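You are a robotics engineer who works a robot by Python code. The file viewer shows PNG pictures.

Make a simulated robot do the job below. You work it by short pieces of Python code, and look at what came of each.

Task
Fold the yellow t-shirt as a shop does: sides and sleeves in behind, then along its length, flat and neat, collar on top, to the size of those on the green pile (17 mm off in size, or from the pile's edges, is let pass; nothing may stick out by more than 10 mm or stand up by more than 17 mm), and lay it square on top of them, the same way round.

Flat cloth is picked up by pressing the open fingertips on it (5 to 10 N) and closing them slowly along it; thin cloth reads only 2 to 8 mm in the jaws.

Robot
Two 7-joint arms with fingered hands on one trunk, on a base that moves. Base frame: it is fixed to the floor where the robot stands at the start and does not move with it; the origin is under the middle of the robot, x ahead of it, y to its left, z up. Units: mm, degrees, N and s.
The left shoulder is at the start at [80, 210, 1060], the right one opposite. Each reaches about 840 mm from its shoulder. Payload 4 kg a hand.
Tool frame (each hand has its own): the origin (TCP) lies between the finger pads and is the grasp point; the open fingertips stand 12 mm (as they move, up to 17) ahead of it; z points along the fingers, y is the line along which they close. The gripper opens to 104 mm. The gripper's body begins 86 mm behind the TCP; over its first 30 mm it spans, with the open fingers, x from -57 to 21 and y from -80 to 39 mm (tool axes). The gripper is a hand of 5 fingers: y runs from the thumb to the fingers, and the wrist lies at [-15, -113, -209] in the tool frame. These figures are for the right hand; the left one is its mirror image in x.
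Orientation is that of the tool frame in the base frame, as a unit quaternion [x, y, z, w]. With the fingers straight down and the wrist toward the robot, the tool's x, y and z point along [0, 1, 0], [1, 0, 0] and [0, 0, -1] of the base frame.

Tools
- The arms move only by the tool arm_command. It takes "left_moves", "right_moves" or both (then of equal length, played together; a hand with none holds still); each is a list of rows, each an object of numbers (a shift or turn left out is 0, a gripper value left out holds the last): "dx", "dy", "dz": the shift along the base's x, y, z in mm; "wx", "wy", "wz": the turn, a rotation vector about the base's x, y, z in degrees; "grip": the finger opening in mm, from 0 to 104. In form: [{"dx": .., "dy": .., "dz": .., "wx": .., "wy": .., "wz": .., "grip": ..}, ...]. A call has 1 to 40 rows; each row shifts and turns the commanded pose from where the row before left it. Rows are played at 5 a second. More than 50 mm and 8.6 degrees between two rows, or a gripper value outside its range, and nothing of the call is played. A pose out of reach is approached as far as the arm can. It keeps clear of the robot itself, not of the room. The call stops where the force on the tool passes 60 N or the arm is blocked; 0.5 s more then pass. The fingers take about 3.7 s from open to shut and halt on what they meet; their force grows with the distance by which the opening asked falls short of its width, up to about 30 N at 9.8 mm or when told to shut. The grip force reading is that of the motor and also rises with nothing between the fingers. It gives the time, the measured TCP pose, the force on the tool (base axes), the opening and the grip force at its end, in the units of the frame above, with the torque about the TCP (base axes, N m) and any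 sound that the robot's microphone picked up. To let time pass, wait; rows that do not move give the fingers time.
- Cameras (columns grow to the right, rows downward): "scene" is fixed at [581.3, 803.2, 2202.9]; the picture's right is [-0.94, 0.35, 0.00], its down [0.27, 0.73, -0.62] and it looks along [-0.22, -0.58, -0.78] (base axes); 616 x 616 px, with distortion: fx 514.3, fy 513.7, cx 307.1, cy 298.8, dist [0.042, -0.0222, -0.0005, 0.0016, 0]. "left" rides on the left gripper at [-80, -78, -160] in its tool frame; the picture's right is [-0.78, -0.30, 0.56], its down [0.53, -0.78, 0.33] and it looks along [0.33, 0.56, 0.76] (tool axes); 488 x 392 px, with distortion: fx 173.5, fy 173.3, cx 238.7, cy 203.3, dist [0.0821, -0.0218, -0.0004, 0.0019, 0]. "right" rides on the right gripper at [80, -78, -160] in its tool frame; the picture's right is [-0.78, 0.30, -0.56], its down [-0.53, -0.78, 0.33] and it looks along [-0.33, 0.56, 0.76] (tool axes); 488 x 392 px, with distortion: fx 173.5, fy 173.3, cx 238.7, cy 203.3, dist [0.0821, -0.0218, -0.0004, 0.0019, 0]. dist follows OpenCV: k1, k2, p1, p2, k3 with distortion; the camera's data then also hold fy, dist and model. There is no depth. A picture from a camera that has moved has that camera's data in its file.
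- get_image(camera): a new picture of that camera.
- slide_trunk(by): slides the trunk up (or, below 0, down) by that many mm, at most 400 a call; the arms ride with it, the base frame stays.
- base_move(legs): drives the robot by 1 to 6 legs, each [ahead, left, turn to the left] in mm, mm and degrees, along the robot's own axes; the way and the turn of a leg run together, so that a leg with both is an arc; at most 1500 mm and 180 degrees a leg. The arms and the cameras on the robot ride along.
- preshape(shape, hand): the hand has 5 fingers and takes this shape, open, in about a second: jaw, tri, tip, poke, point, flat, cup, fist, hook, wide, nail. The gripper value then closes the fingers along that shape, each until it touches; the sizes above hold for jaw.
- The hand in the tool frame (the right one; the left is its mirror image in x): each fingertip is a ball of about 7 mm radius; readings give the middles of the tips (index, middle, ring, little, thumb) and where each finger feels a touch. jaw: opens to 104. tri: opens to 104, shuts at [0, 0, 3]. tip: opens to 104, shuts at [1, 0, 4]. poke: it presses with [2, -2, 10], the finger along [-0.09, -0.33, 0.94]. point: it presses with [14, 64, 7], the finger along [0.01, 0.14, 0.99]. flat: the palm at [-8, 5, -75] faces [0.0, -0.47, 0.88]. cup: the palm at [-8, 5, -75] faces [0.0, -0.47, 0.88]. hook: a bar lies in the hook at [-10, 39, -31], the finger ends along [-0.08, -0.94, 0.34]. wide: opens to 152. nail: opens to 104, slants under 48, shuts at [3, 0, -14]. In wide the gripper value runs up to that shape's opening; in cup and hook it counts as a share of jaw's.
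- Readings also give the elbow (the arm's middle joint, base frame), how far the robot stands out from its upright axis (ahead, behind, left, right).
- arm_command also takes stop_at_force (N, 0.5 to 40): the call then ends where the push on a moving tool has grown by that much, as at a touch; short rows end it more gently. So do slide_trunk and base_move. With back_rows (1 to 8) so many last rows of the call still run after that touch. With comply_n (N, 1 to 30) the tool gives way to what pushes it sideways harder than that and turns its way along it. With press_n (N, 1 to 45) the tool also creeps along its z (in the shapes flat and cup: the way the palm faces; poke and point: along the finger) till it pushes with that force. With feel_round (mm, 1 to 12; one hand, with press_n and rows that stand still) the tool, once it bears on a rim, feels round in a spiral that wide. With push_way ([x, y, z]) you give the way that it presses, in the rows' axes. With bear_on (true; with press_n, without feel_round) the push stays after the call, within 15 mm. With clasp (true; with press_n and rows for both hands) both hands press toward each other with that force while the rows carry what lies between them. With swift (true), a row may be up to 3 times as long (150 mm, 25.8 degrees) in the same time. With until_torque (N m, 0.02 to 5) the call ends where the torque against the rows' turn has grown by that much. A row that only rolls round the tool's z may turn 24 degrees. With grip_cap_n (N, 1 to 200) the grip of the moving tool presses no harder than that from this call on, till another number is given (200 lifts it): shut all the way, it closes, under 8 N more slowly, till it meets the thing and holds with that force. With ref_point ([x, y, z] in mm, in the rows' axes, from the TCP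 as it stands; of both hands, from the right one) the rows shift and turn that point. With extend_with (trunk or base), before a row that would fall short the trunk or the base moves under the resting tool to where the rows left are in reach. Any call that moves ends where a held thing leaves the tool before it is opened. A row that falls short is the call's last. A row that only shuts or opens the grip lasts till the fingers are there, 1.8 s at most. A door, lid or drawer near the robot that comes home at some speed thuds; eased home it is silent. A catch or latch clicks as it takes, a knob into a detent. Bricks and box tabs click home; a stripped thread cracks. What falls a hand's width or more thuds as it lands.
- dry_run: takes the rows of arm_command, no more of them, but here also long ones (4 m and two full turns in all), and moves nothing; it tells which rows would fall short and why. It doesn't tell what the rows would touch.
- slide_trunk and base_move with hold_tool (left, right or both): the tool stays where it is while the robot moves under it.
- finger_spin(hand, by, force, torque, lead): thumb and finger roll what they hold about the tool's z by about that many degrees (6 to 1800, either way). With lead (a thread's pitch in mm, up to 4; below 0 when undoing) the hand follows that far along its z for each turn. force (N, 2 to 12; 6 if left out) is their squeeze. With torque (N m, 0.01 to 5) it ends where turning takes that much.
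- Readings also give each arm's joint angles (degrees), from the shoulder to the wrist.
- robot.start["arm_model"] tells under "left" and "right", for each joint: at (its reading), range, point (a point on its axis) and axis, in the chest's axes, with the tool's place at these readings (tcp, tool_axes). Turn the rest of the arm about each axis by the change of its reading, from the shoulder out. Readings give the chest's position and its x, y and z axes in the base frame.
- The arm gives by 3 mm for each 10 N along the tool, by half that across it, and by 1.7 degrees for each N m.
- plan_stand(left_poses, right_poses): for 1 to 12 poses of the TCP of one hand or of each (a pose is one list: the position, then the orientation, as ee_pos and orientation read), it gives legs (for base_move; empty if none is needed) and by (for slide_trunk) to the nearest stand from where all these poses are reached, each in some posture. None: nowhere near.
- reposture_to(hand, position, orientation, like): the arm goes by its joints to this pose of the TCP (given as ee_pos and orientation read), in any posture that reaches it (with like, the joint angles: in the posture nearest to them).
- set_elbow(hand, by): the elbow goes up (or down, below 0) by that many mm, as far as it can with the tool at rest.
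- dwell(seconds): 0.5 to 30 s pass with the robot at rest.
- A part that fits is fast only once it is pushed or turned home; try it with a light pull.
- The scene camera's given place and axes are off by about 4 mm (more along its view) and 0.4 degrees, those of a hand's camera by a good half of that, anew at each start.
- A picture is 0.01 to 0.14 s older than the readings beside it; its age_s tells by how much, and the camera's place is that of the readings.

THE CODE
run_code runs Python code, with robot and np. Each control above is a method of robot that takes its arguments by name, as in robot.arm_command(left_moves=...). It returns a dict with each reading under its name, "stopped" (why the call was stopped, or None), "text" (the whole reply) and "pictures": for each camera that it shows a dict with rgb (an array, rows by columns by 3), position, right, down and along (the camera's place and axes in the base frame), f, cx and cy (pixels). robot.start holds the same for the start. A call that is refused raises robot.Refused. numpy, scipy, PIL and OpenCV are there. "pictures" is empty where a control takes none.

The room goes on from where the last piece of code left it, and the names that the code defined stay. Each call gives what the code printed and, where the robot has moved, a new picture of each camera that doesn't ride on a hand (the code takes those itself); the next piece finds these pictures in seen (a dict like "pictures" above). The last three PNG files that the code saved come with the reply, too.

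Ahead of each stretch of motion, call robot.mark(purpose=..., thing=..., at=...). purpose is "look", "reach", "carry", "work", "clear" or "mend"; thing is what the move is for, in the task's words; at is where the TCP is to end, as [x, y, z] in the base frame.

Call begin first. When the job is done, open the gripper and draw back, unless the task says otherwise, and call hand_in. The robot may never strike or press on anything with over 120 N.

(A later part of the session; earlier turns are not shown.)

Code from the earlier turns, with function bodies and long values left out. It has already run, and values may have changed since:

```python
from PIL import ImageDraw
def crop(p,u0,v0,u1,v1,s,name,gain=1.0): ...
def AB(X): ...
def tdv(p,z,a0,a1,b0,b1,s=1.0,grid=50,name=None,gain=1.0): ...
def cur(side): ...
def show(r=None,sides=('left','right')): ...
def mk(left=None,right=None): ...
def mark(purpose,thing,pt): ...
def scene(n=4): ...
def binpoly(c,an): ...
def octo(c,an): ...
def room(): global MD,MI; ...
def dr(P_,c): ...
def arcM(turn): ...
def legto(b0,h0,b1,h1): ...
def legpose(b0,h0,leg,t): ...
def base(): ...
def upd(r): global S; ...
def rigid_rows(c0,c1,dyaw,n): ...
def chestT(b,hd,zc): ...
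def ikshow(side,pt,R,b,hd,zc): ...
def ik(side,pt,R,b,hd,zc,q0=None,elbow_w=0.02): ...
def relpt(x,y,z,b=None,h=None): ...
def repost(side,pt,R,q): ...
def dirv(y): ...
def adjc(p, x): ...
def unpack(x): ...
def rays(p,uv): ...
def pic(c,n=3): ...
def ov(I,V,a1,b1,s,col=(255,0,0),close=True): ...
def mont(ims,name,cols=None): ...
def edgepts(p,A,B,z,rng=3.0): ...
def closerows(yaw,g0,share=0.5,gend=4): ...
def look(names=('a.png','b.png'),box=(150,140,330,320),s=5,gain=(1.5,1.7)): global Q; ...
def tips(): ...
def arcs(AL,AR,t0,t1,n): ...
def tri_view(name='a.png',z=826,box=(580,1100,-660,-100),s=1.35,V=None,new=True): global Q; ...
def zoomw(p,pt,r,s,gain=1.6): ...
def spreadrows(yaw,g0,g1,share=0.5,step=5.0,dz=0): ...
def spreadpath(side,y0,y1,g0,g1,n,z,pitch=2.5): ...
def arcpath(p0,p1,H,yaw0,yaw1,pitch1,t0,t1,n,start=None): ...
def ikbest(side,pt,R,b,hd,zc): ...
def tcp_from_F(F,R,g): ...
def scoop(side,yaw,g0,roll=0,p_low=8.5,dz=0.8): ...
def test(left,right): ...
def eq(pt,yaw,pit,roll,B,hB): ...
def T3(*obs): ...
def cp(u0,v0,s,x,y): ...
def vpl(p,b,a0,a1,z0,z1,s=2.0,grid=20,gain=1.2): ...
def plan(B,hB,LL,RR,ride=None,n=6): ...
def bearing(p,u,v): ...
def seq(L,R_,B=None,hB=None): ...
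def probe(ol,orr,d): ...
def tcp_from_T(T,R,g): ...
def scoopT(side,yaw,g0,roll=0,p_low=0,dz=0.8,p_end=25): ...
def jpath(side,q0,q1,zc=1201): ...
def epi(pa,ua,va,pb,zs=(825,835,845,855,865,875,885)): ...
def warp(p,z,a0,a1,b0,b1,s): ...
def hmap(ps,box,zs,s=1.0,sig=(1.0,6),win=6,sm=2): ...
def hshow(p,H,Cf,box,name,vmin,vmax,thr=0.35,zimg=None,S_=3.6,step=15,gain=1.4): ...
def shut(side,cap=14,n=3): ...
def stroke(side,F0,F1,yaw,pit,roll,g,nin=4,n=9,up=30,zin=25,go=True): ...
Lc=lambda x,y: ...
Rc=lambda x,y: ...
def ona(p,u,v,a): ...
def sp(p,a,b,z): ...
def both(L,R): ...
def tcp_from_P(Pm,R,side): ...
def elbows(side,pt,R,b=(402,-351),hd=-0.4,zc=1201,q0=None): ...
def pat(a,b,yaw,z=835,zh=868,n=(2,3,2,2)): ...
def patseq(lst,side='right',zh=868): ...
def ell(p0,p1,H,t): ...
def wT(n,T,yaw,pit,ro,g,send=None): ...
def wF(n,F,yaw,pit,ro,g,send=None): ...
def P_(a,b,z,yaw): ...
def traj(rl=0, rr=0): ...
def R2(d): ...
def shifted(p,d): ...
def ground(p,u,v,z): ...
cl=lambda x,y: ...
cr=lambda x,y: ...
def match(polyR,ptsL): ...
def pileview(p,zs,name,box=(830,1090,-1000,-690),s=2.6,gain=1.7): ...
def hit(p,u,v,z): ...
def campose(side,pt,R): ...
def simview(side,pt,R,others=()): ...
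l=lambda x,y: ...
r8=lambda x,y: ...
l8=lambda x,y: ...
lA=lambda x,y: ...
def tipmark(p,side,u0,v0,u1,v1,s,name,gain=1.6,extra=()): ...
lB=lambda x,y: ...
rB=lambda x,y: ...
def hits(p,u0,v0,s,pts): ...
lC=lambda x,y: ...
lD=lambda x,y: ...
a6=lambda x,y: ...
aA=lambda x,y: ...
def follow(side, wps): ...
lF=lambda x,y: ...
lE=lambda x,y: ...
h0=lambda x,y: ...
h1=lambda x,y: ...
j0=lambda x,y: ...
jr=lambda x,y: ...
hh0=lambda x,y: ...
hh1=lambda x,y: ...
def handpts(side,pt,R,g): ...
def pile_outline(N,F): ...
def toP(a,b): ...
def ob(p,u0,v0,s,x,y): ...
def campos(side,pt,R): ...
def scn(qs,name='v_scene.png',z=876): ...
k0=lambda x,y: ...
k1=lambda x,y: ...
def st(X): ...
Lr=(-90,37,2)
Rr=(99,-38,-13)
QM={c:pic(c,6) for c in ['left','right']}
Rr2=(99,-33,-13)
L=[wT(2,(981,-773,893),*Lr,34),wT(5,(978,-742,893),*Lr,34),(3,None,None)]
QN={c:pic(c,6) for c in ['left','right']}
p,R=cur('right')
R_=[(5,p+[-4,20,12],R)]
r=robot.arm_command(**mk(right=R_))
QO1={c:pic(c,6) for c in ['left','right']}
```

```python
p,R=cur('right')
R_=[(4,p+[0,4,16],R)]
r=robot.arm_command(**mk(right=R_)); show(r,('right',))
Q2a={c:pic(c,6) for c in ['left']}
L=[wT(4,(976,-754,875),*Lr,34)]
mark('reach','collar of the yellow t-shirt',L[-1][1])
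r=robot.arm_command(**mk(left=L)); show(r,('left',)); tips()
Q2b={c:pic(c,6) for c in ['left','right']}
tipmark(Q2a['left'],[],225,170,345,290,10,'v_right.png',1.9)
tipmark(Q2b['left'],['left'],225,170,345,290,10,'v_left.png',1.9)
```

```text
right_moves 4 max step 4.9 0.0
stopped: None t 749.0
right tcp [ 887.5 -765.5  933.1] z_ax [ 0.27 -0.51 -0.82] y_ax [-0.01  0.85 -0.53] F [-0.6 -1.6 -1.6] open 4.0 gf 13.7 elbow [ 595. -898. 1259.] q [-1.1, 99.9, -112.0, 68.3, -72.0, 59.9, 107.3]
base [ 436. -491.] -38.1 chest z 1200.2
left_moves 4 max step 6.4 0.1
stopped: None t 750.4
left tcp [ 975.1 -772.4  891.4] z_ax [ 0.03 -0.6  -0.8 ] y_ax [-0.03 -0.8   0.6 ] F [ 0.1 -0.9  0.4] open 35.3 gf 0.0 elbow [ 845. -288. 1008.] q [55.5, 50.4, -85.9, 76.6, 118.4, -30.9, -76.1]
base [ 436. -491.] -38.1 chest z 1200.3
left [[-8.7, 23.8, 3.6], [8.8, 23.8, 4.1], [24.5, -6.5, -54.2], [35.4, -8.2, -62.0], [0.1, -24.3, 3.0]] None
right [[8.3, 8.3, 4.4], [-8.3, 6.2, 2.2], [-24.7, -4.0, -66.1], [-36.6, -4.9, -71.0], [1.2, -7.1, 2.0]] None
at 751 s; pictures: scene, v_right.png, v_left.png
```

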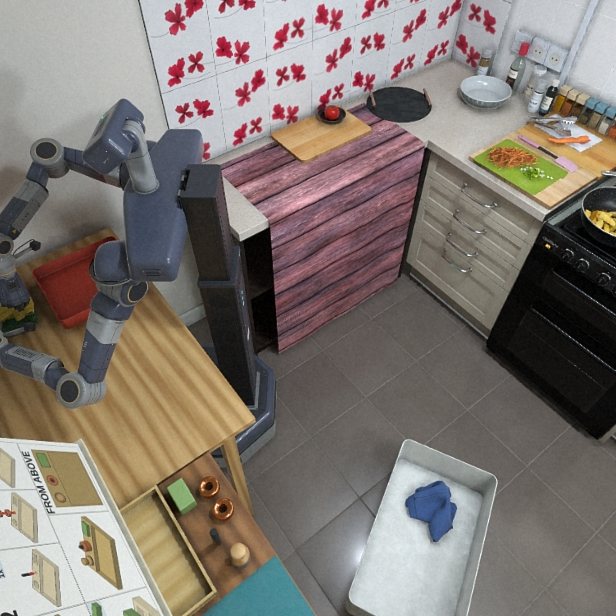

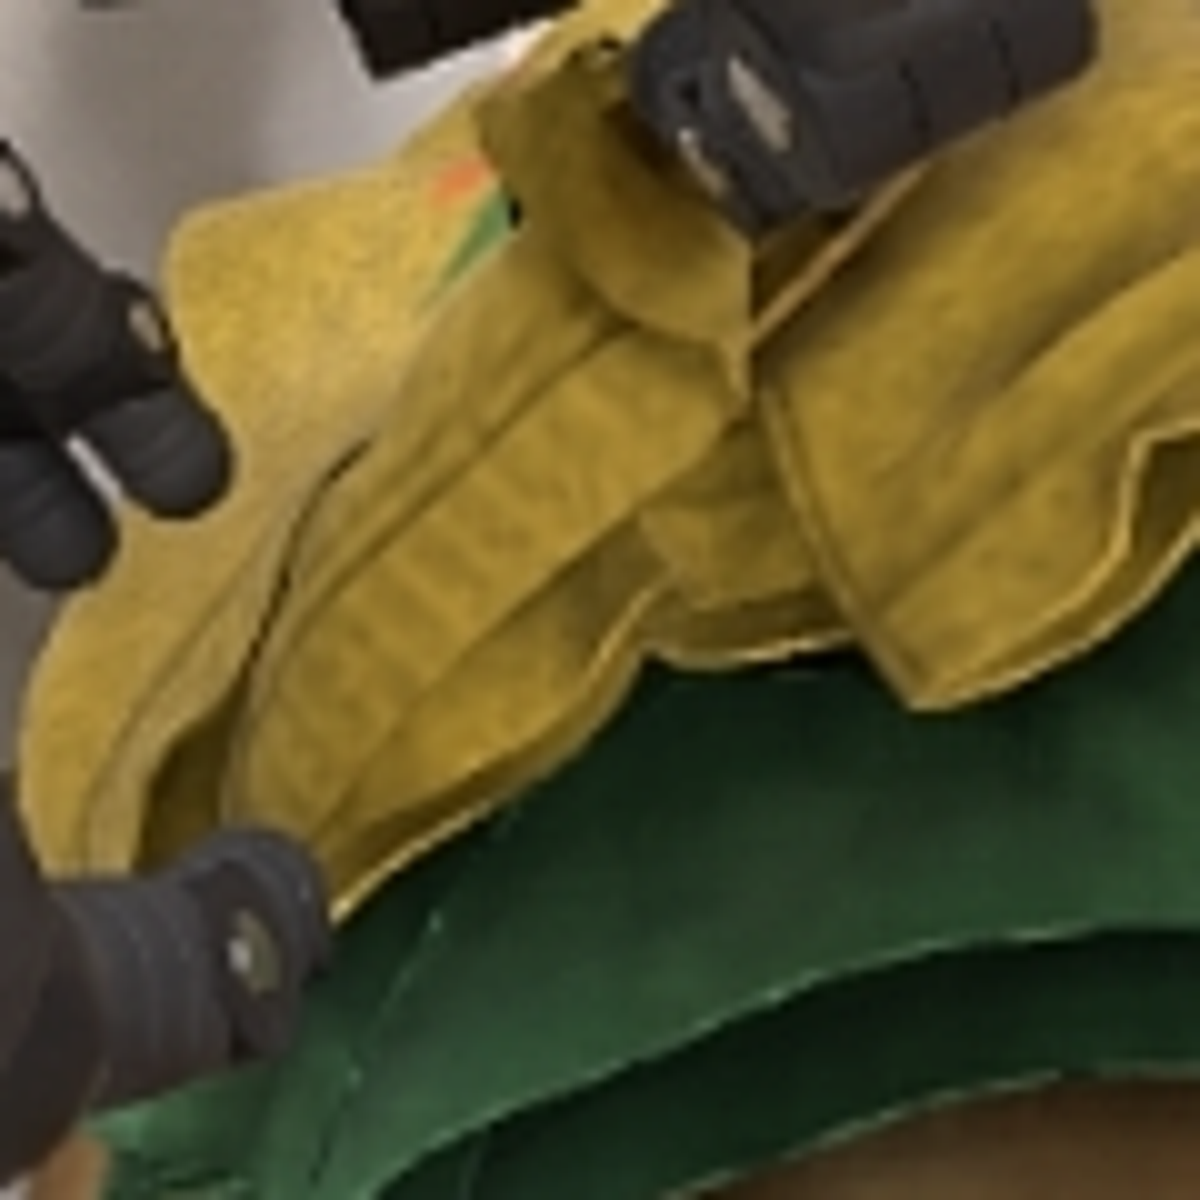

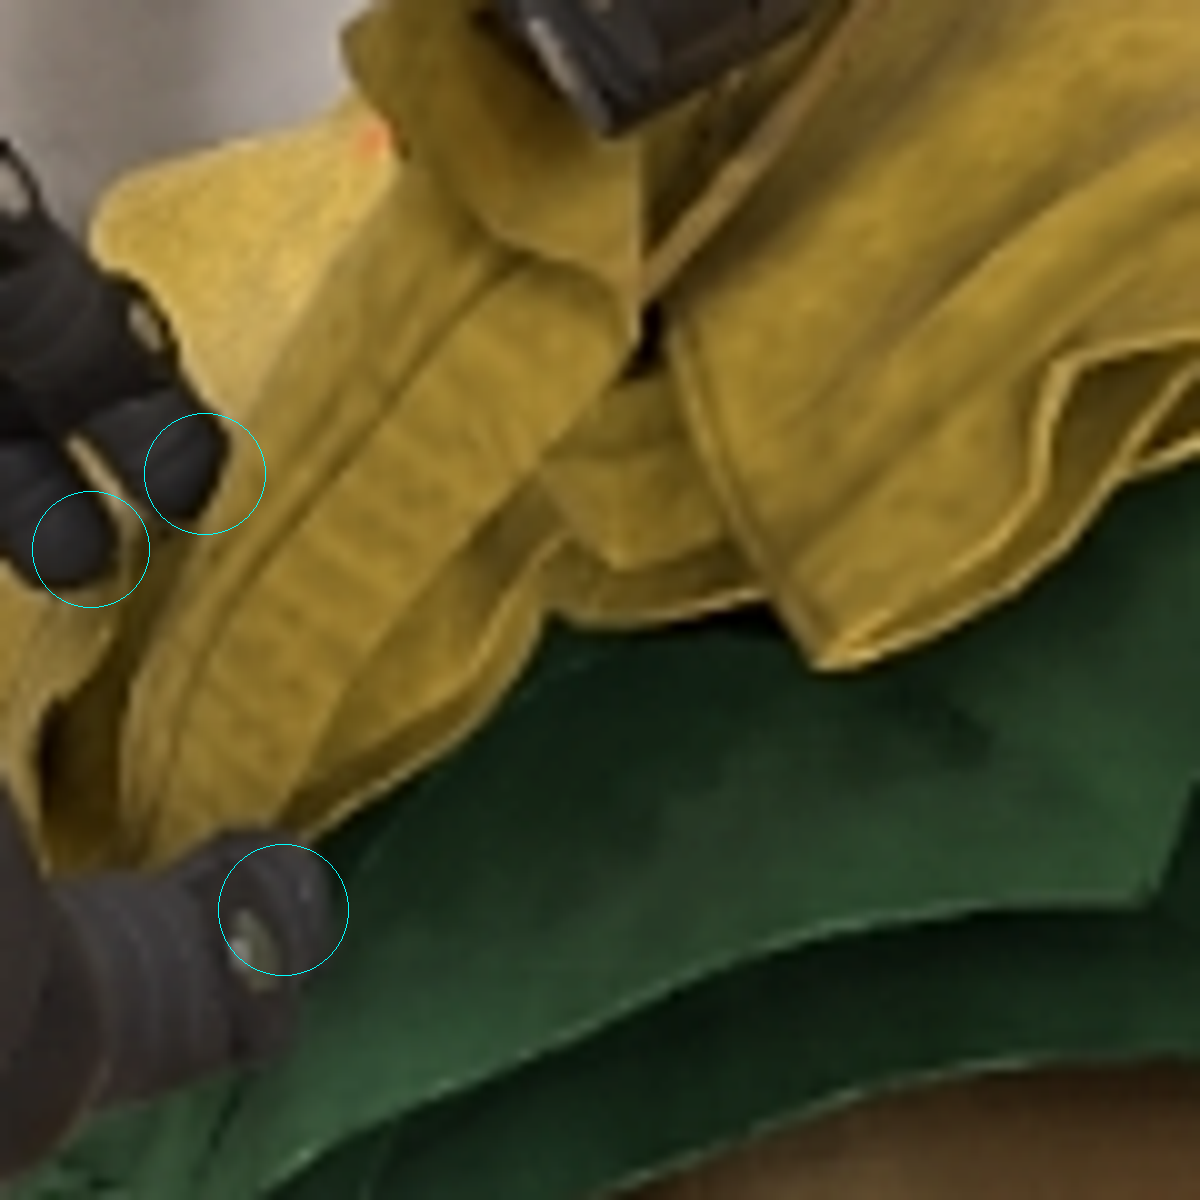

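```python
a_=lambda x,y:(Q2a['left'],*cp(225,170,10,x,y)); b_=lambda x,y:(Q2b['left'],*cp(225,170,10,x,y))
print(AB(Q2a['left']['position']).round(),AB(Q2b['left']['position']).round())
F=dict(tip=(a_(748,400),b_(637,345)),flapin=(a_(920,705),b_(822,665)),hemk=(a_(645,652),b_(548,612)),farflap=(a_(665,578),b_(562,538)),stitch=(a_(638,325),b_(535,255)),arch=(a_(1140,437),b_(1062,365)),x=(a_(638,512),b_(537,467)))
for nm,o in F.items(): print(nm,T3(*o))
# collar edge: match curves
ea=[(748,400),(700,455),(638,512),(520,590),(430,665),(370,750),(310,835)]; eb=[(637,345),(595,405),(537,467),(450,560),(380,640),(325,720),(285,795)]
from scipy.interpolate import interp1d
def dens(e): e=np.array(e,float); t=np.linspace(0,len(e)-1,120); return interp1d(np.arange(len(e)),e,axis=0)(t)
for pb in eb[1:]:
    best=min(((T3(a_(*pa),b_(*pb))) for pa in dens(ea)),key=lambda r:r[1][0]); print(pb,best)
ims=[]
for z in (868,880,892):
    for q in (Q2a,Q2b):
        I=tdv(q['left'],z,890,1030,-830,-720,3.6,grid=20,gain=1.9); ImageDraw.Draw(I).text((40,20),'z=%d'%z); ims.append(I)
mont([ims[i] for i in (0,2,4,1,3,5)],'v_scene.png',3)
```

```text
[ 896. -607.  989.] [ 893. -619.  971.]
tip (array([ 915., -772.,  897.]), [0.5, 0.5])
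flapin (array([ 918., -751.,  872.]), [0.2, 0.2])
hemk (array([ 942., -779.,  872.]), [0.1, 0.1])
farflap (array([ 934., -776.,  881.]), [0.3, 0.3])
stitch (array([ 920., -788.,  904.]), [0.3, 0.3])
arch (array([ 888., -765.,  876.]), [0.1, 0.1])
x (array([ 934., -786.,  885.]), [0.2, 0.2])
(595, 405) (array([ 924., -782.,  889.]), [0.1, 0.1])
(537, 467) (array([ 934., -788.,  883.]), [0.1, 0.1])
(450, 560) (array([ 969., -850.,  846.]), [0.1, 0.1])
(380, 640) (array([1012., -912.,  806.]), [0.1, 0.1])
(325, 720) (array([1036., -916.,  794.]), [0.1, 0.1])
(285, 795) (array([1078., -959.,  757.]), [0.0, 0.0])
at 751 s; pictures: v_scene.png
```

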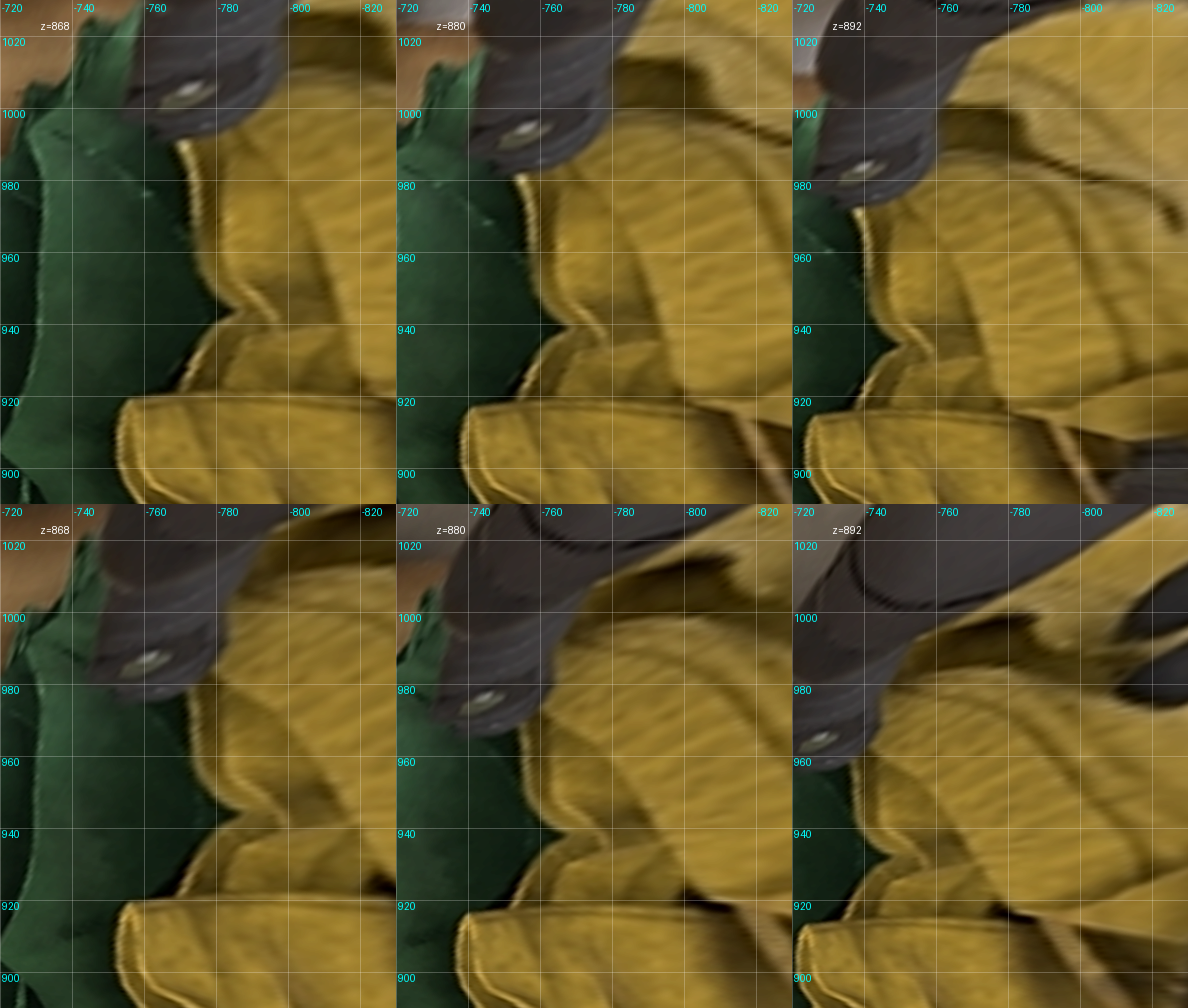

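```python
L=[wT(3,(976,-736,874),*Lr,34)]
r=robot.arm_command(**mk(left=L)); show(r,('left',)); tips()
Q2c={c:pic(c,6) for c in ['left','right']}
tipmark(Q2c['left'],['left'],225,160,345,280,10,'v_left.png',1.9)
ims=[]
for z in (868,880,892):
    for q in (Q2a,Q2c):
        I=tdv(q['left'],z,890,1030,-830,-720,3.6,grid=20,gain=1.9); ImageDraw.Draw(I).text((40,20),'z=%d'%z); ims.append(I)
mont([ims[i] for i in (0,2,4,1,3,5)],'v_scene.png',3)
```

```text
left_moves 3 max step 7.5 0.1
stopped: None t 751.6
left tcp [ 975.6 -754.   890.7] z_ax [ 0.03 -0.6  -0.8 ] y_ax [-0.02 -0.8   0.6 ] F [-0.8 -3.6 -2.7] open 35.3 gf 0.1 elbow [ 838. -274. 1006.] q [59.3, 49.9, -86.7, 78.3, 117.8, -32.9, -76.0]
base [ 436. -491.] -38.1 chest z 1200.3
left [[-9.5, 23.9, 3.1], [8.8, 23.8, 4.1], [24.5, -6.5, -54.2], [35.4, -8.2, -62.0], [0.1, -24.3, 3.0]] None
right [[8.3, 8.3, 4.4], [-8.3, 6.2, 2.2], [-24.7, -4.0, -66.1], [-36.6, -4.9, -71.0], [1.2, -7.1, 2.0]] None
at 752 s; pictures: scene, v_left.png, v_scene.png
```

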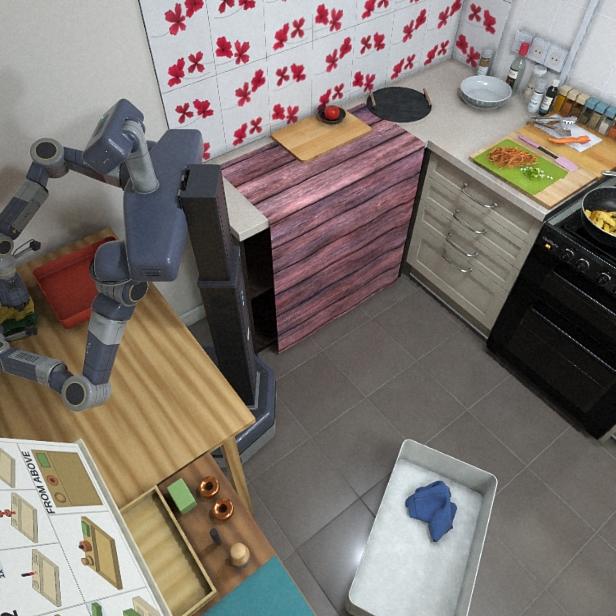

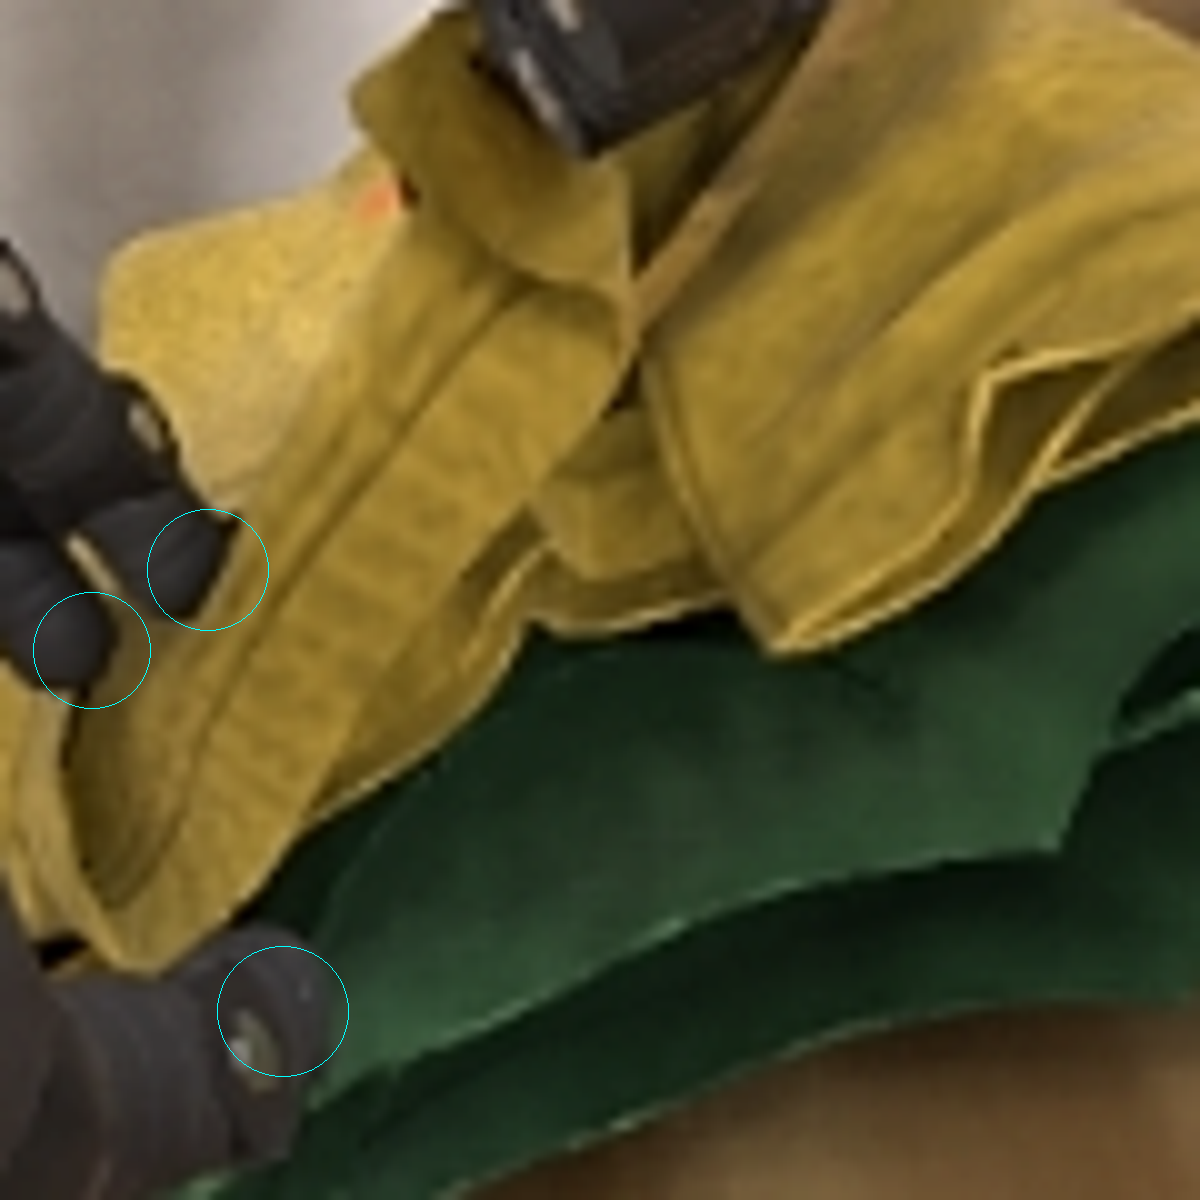

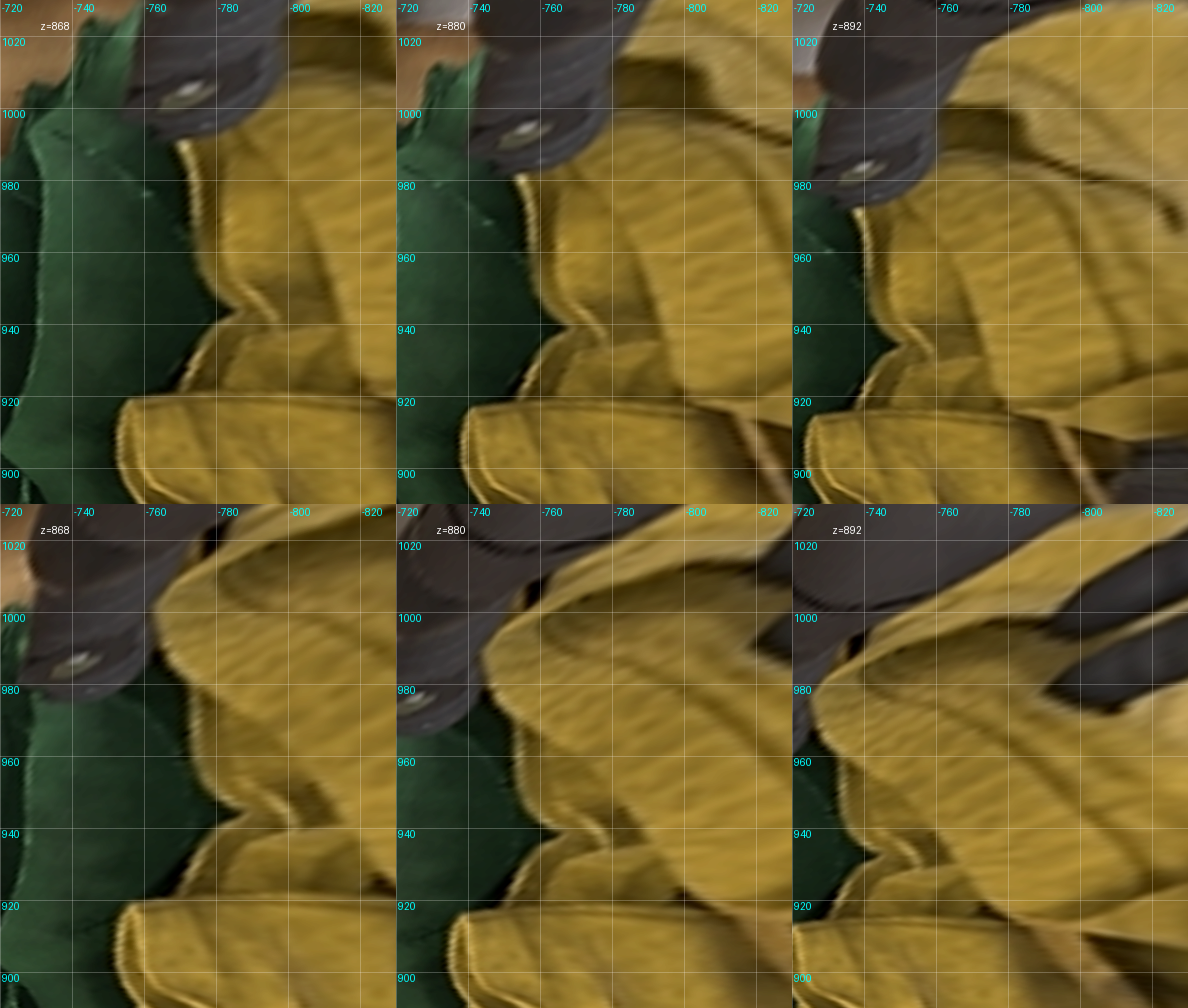

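```python
Lr2=(-90,26,2)
L=[wT(4,(984,-743,872.5),*Lr2,34),wT(2,(984,-743,872.5),*Lr2,23,23),wT(2,(984,-743,873),*Lr2,12,12),wT(2,(984,-743,874),*Lr2,3,0),(3,None,None)]
print(handpts('left',L[0][1],L[0][2],34).round().tolist())
mark('work','collar of the yellow t-shirt',L[-2][1])
k=mk(left=L)
r=robot.arm_command(**k,grip_cap_n=14); show(r,('left',)); tips()
Q2d={c:pic(c,6) for c in ['left','right']}
tipmark(Q2d['left'],['left'],205,140,365,300,7,'v_left.png',1.9)
tipmark(Q2d['right'],['right'],110,180,320,392,6,'v_right.png',1.9)
```

```text
[[992.0, -787.0, 892.0, 7.0], [974.0, -787.0, 892.0, 7.0], [994.0, -795.0, 929.0, 11.0], [1011.0, -777.0, 924.0, 10.0], [1027.0, -765.0, 930.0, 9.0], [1031.0, -756.0, 961.0, 10.0], [1039.0, -738.0, 963.0, 0.0], [1038.0, -698.0, 977.0, 0.0], [984.0, -744.0, 872.0, 7.0], [984.0, -725.0, 880.0, 11.0], [993.0, -684.0, 913.0, 22.0], [994.0, -571.0, 1024.0, 48.0]]
left_moves 13 max step 5.9 2.7
stopped: None t 754.7
left tcp [ 984.1 -749.7  880.1] z_ax [ 0.03 -0.44 -0.9 ] y_ax [-0.01 -0.9   0.44] F [-0.4  0.5 -0.6] open 0.0 gf 14.2 elbow [ 879. -278. 1060.] q [55.5, 61.8, -94.6, 78.6, 112.0, -28.5, -59.0]
base [ 436. -491.] -38.1 chest z 1200.5
left [[-9.0, 3.2, 3.7], [6.8, 2.2, 5.0], [25.2, -6.9, -57.9], [35.7, -7.8, -64.0], [-1.2, -8.1, 4.1]] None
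right [[8.3, 8.3, 4.4], [-8.3, 6.2, 2.2], [-24.7, -4.0, -66.1], [-36.6, -4.9, -71.0], [1.2, -7.1, 2.0]] None
at 755 s; pictures: scene, v_left.png, v_right.png
```

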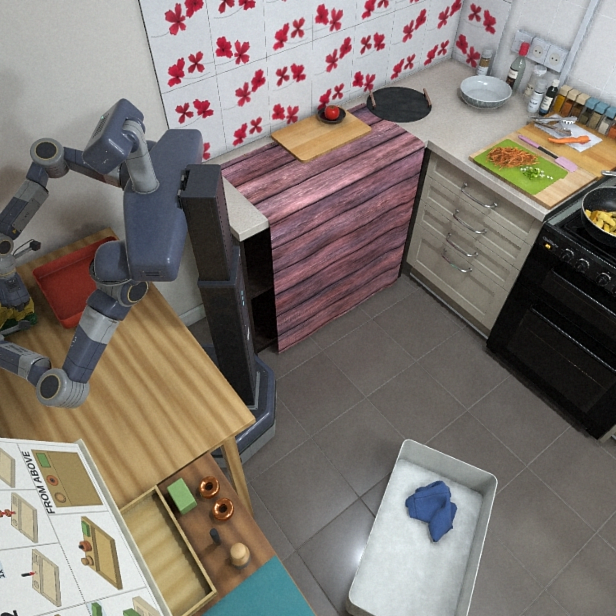

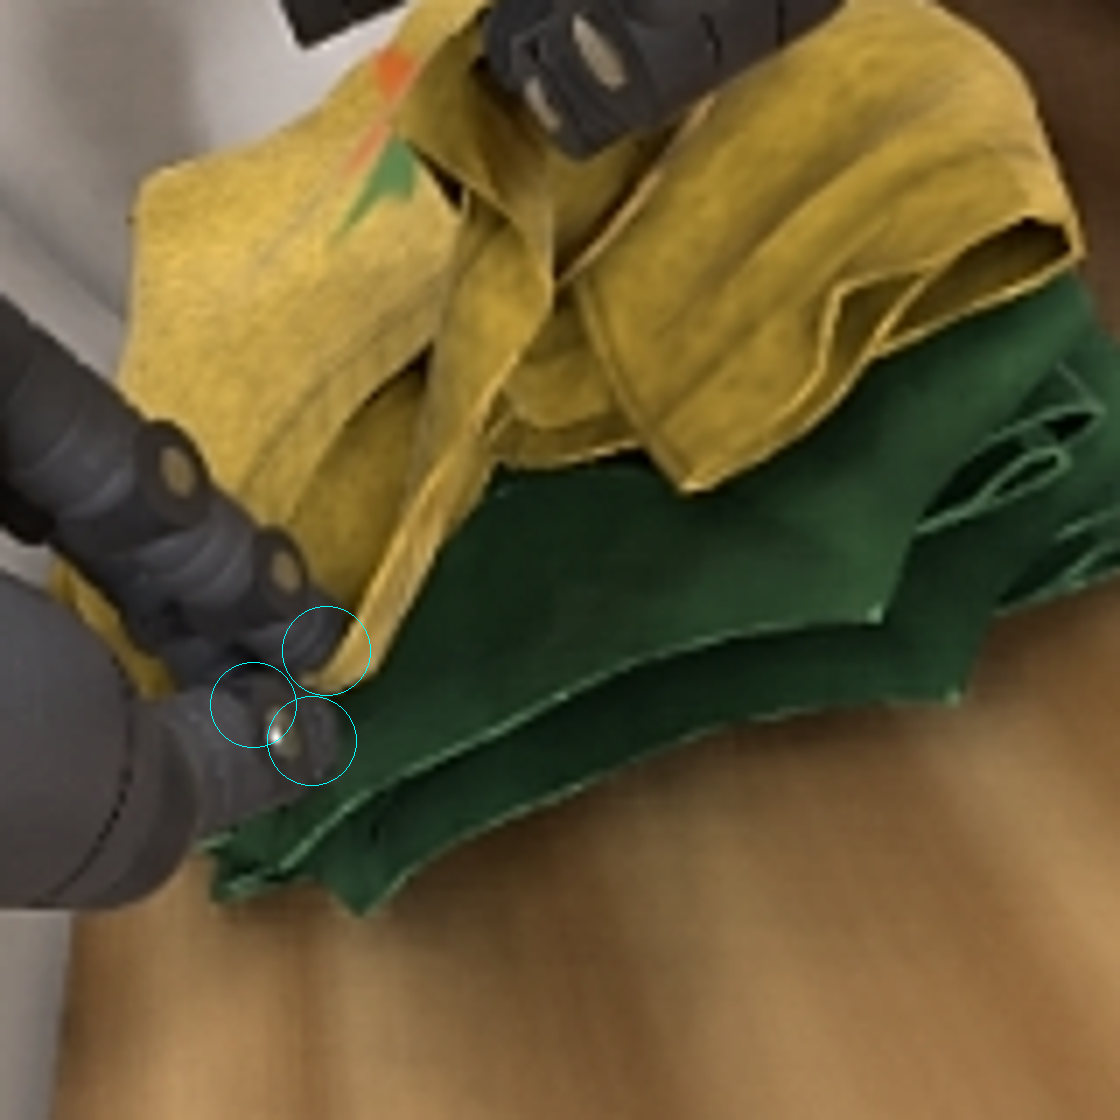

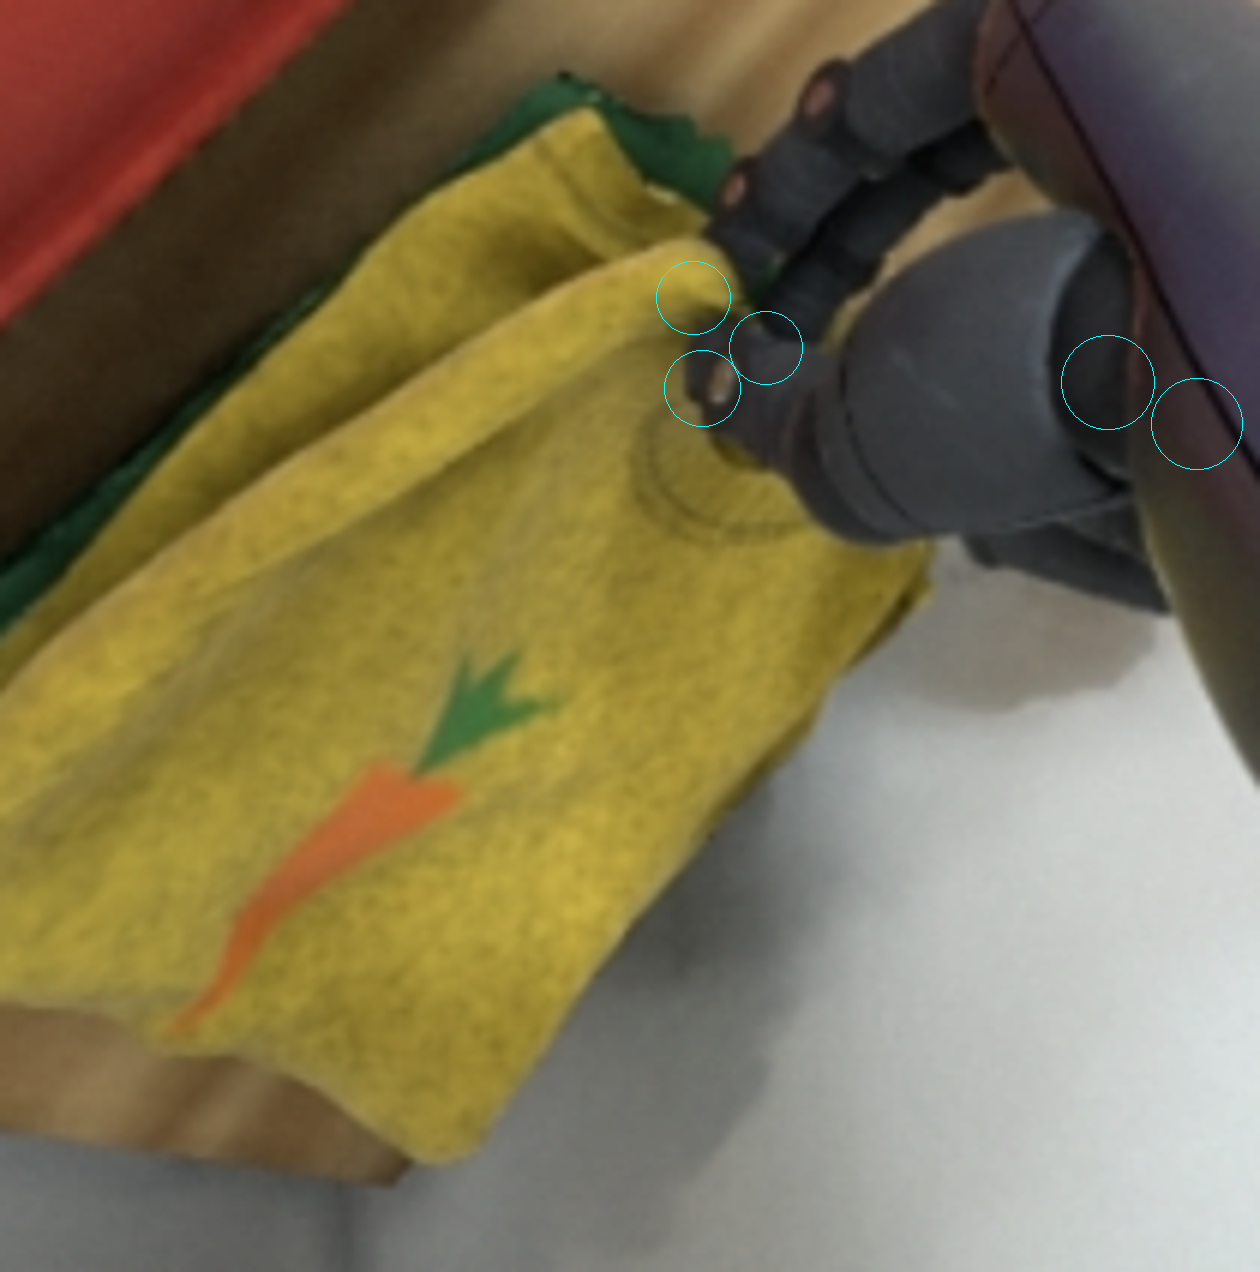

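```python
print(AB(Q2d['right']['position']).round())
crop(Q2d['right'],40,250,290,392,6,'v_right.png',1.9)
pileview(Q2d['right'],[868,885],'v_scene.png',box=(820,1070,-1000,-720),s=2.7,gain=1.9)
l_=lambda x,y:(Q2d['left'],*cp(205,140,7,x,y)); r_=lambda x,y:(Q2d['right'],*cp(110,180,6,x,y))
for nm,o in dict(leafF=(l_(328,245),r_(557,705)),foldF=(l_(143,182),r_(450,1160)),hemc=(l_(1083,255),r_(597,110))).items(): print(nm,T3(*o))
```

```text
[ 771. -756. 1087.]
leafF (array([ 954., -856.,  888.]), [2.9, 2.9])
foldF (array([1003., -947.,  901.]), [2.7, 2.7])
hemc (array([ 864., -747.,  874.]), [2.4, 2.4])
at 755 s; pictures: v_right.png, v_scene.png
```

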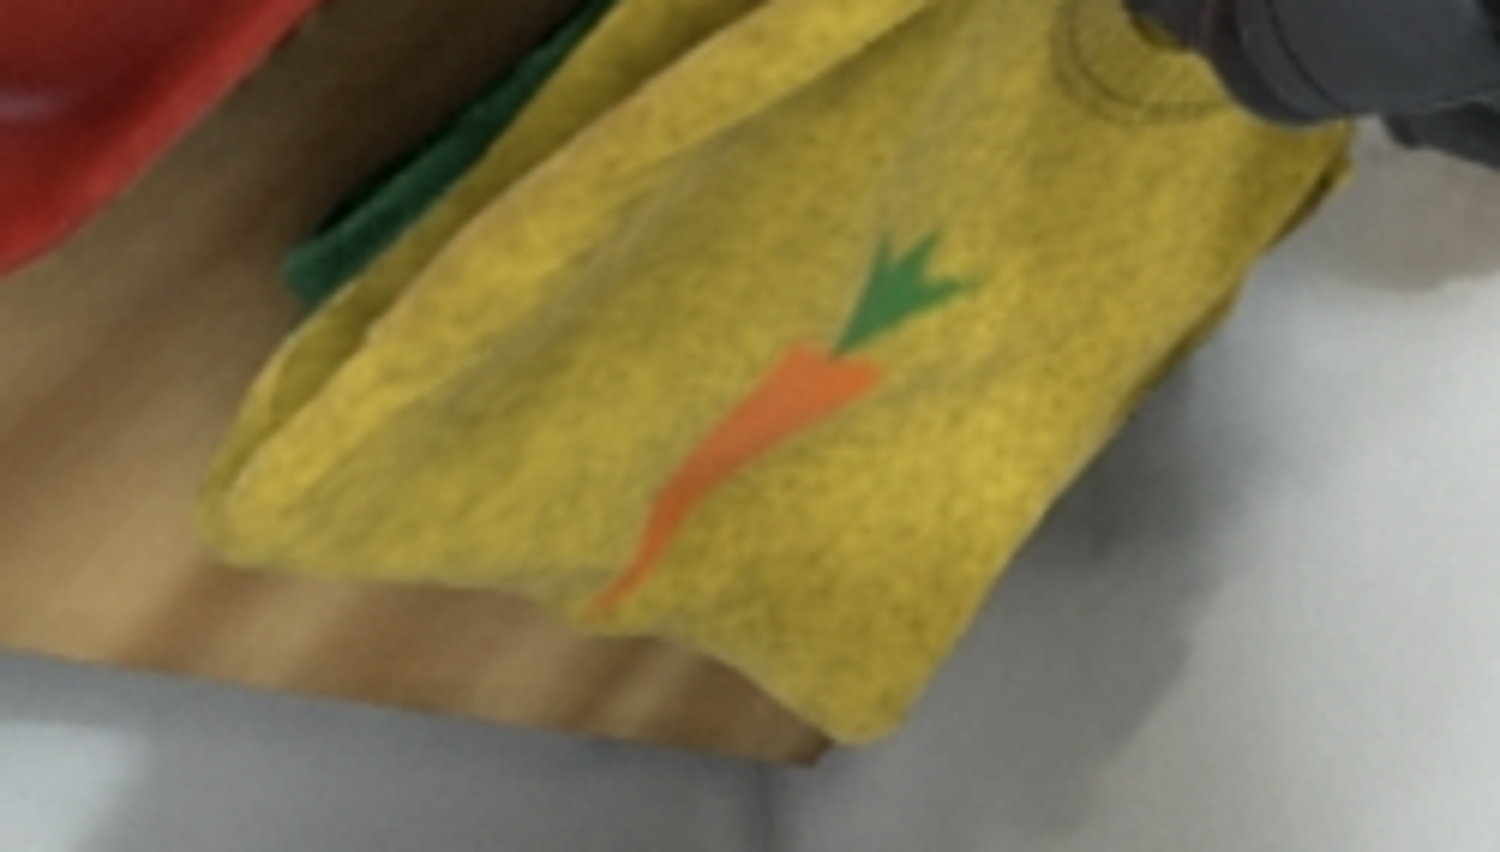

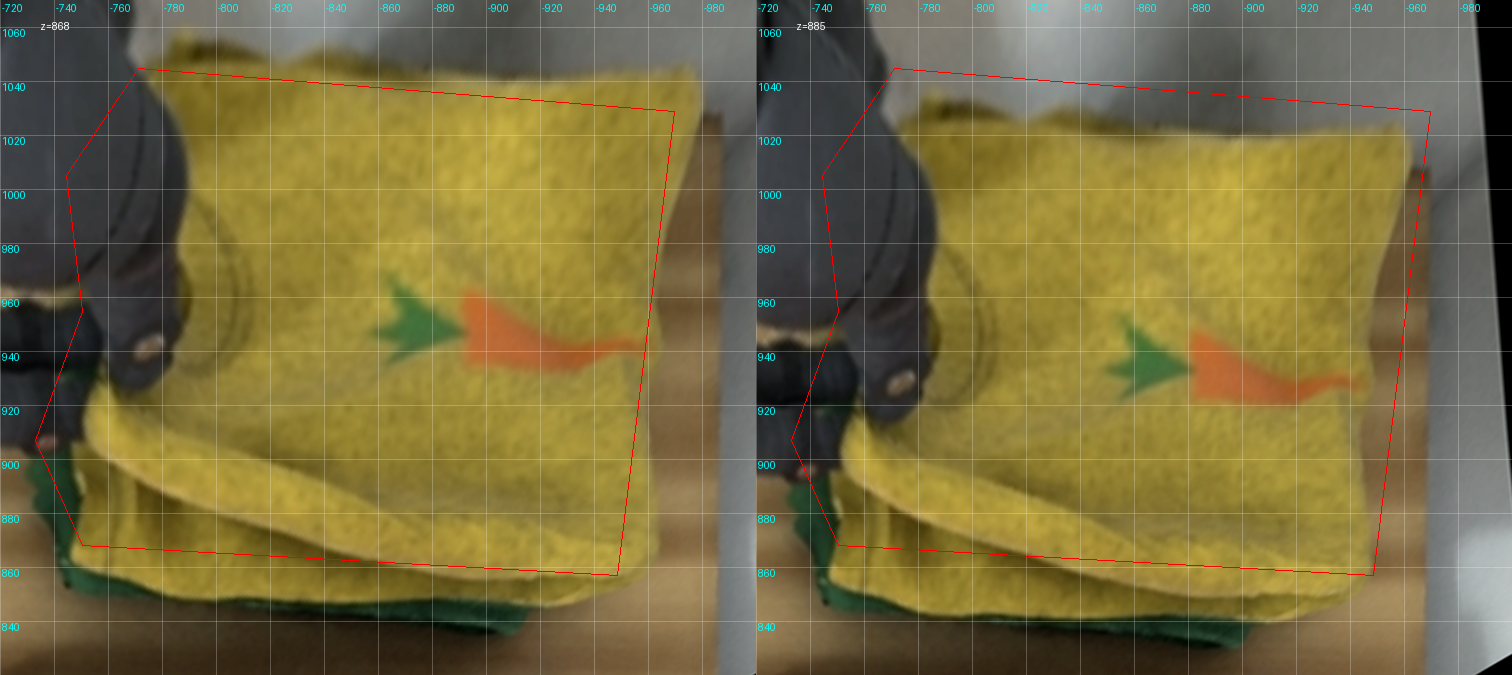

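```python
pl,Rl=cur('left'); pr,Rr_=cur('right')
L=[(3,(992,-751,890),Rl),(4,(998,-751,883),Rl)]
R_=[(3,(883,-757,921),Rr_),(4,(880,-749,900),Rr_)]
mark('work','yellow t-shirt',R_[-1][1])
r=robot.arm_command(**mk(left=L,right=R_)); show(r); tips()
Q2e={c:pic(c,6) for c in ['left','right']}
tipmark(Q2e['left'],['left'],205,110,405,300,6,'v_left.png',1.9)
crop(Q2e['right'],60,190,320,392,5,'v_right.png',1.9)
pileview(Q2e['right'],[868,885],'v_scene.png',box=(820,1070,-1000,-720),s=2.7,gain=1.9)
```

```text
left_moves 7 max step 5.9 0.0
right_moves 7 max step 6.1 0.0
stopped: None t 756.7
left tcp [ 998.1 -751.1  882.6] z_ax [ 0.03 -0.44 -0.9 ] y_ax [-0.01 -0.9   0.44] F [-1.1 -3.1 -0.6] open 0.0 gf 14.1 elbow [ 880. -284. 1058.] q [54.1, 61.5, -91.8, 75.4, 113.1, -31.1, -61.0]
right tcp [ 880.3 -749.7  900.4] z_ax [ 0.27 -0.51 -0.82] y_ax [-0.01  0.85 -0.53] F [-0.  -1.1 -0.3] open 4.0 gf 14.2 elbow [ 603. -893. 1246.] q [-2.7, 97.1, -114.7, 69.9, -75.0, 55.9, 111.0]
base [ 436. -491.] -38.1 chest z 1200.5
left [[-9.0, 3.2, 3.7], [7.2, 0.6, 4.8], [24.9, -5.0, -65.4], [36.6, -5.6, -71.5], [-1.2, -8.1, 4.1]] None
right [[8.3, 8.3, 4.4], [-8.3, 6.2, 2.2], [-24.7, -4.0, -66.1], [-36.6, -4.9, -71.0], [1.2, -7.1, 2.0]] None
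at 757 s; pictures: scene, v_left.png, v_right.png, v_scene.png
```

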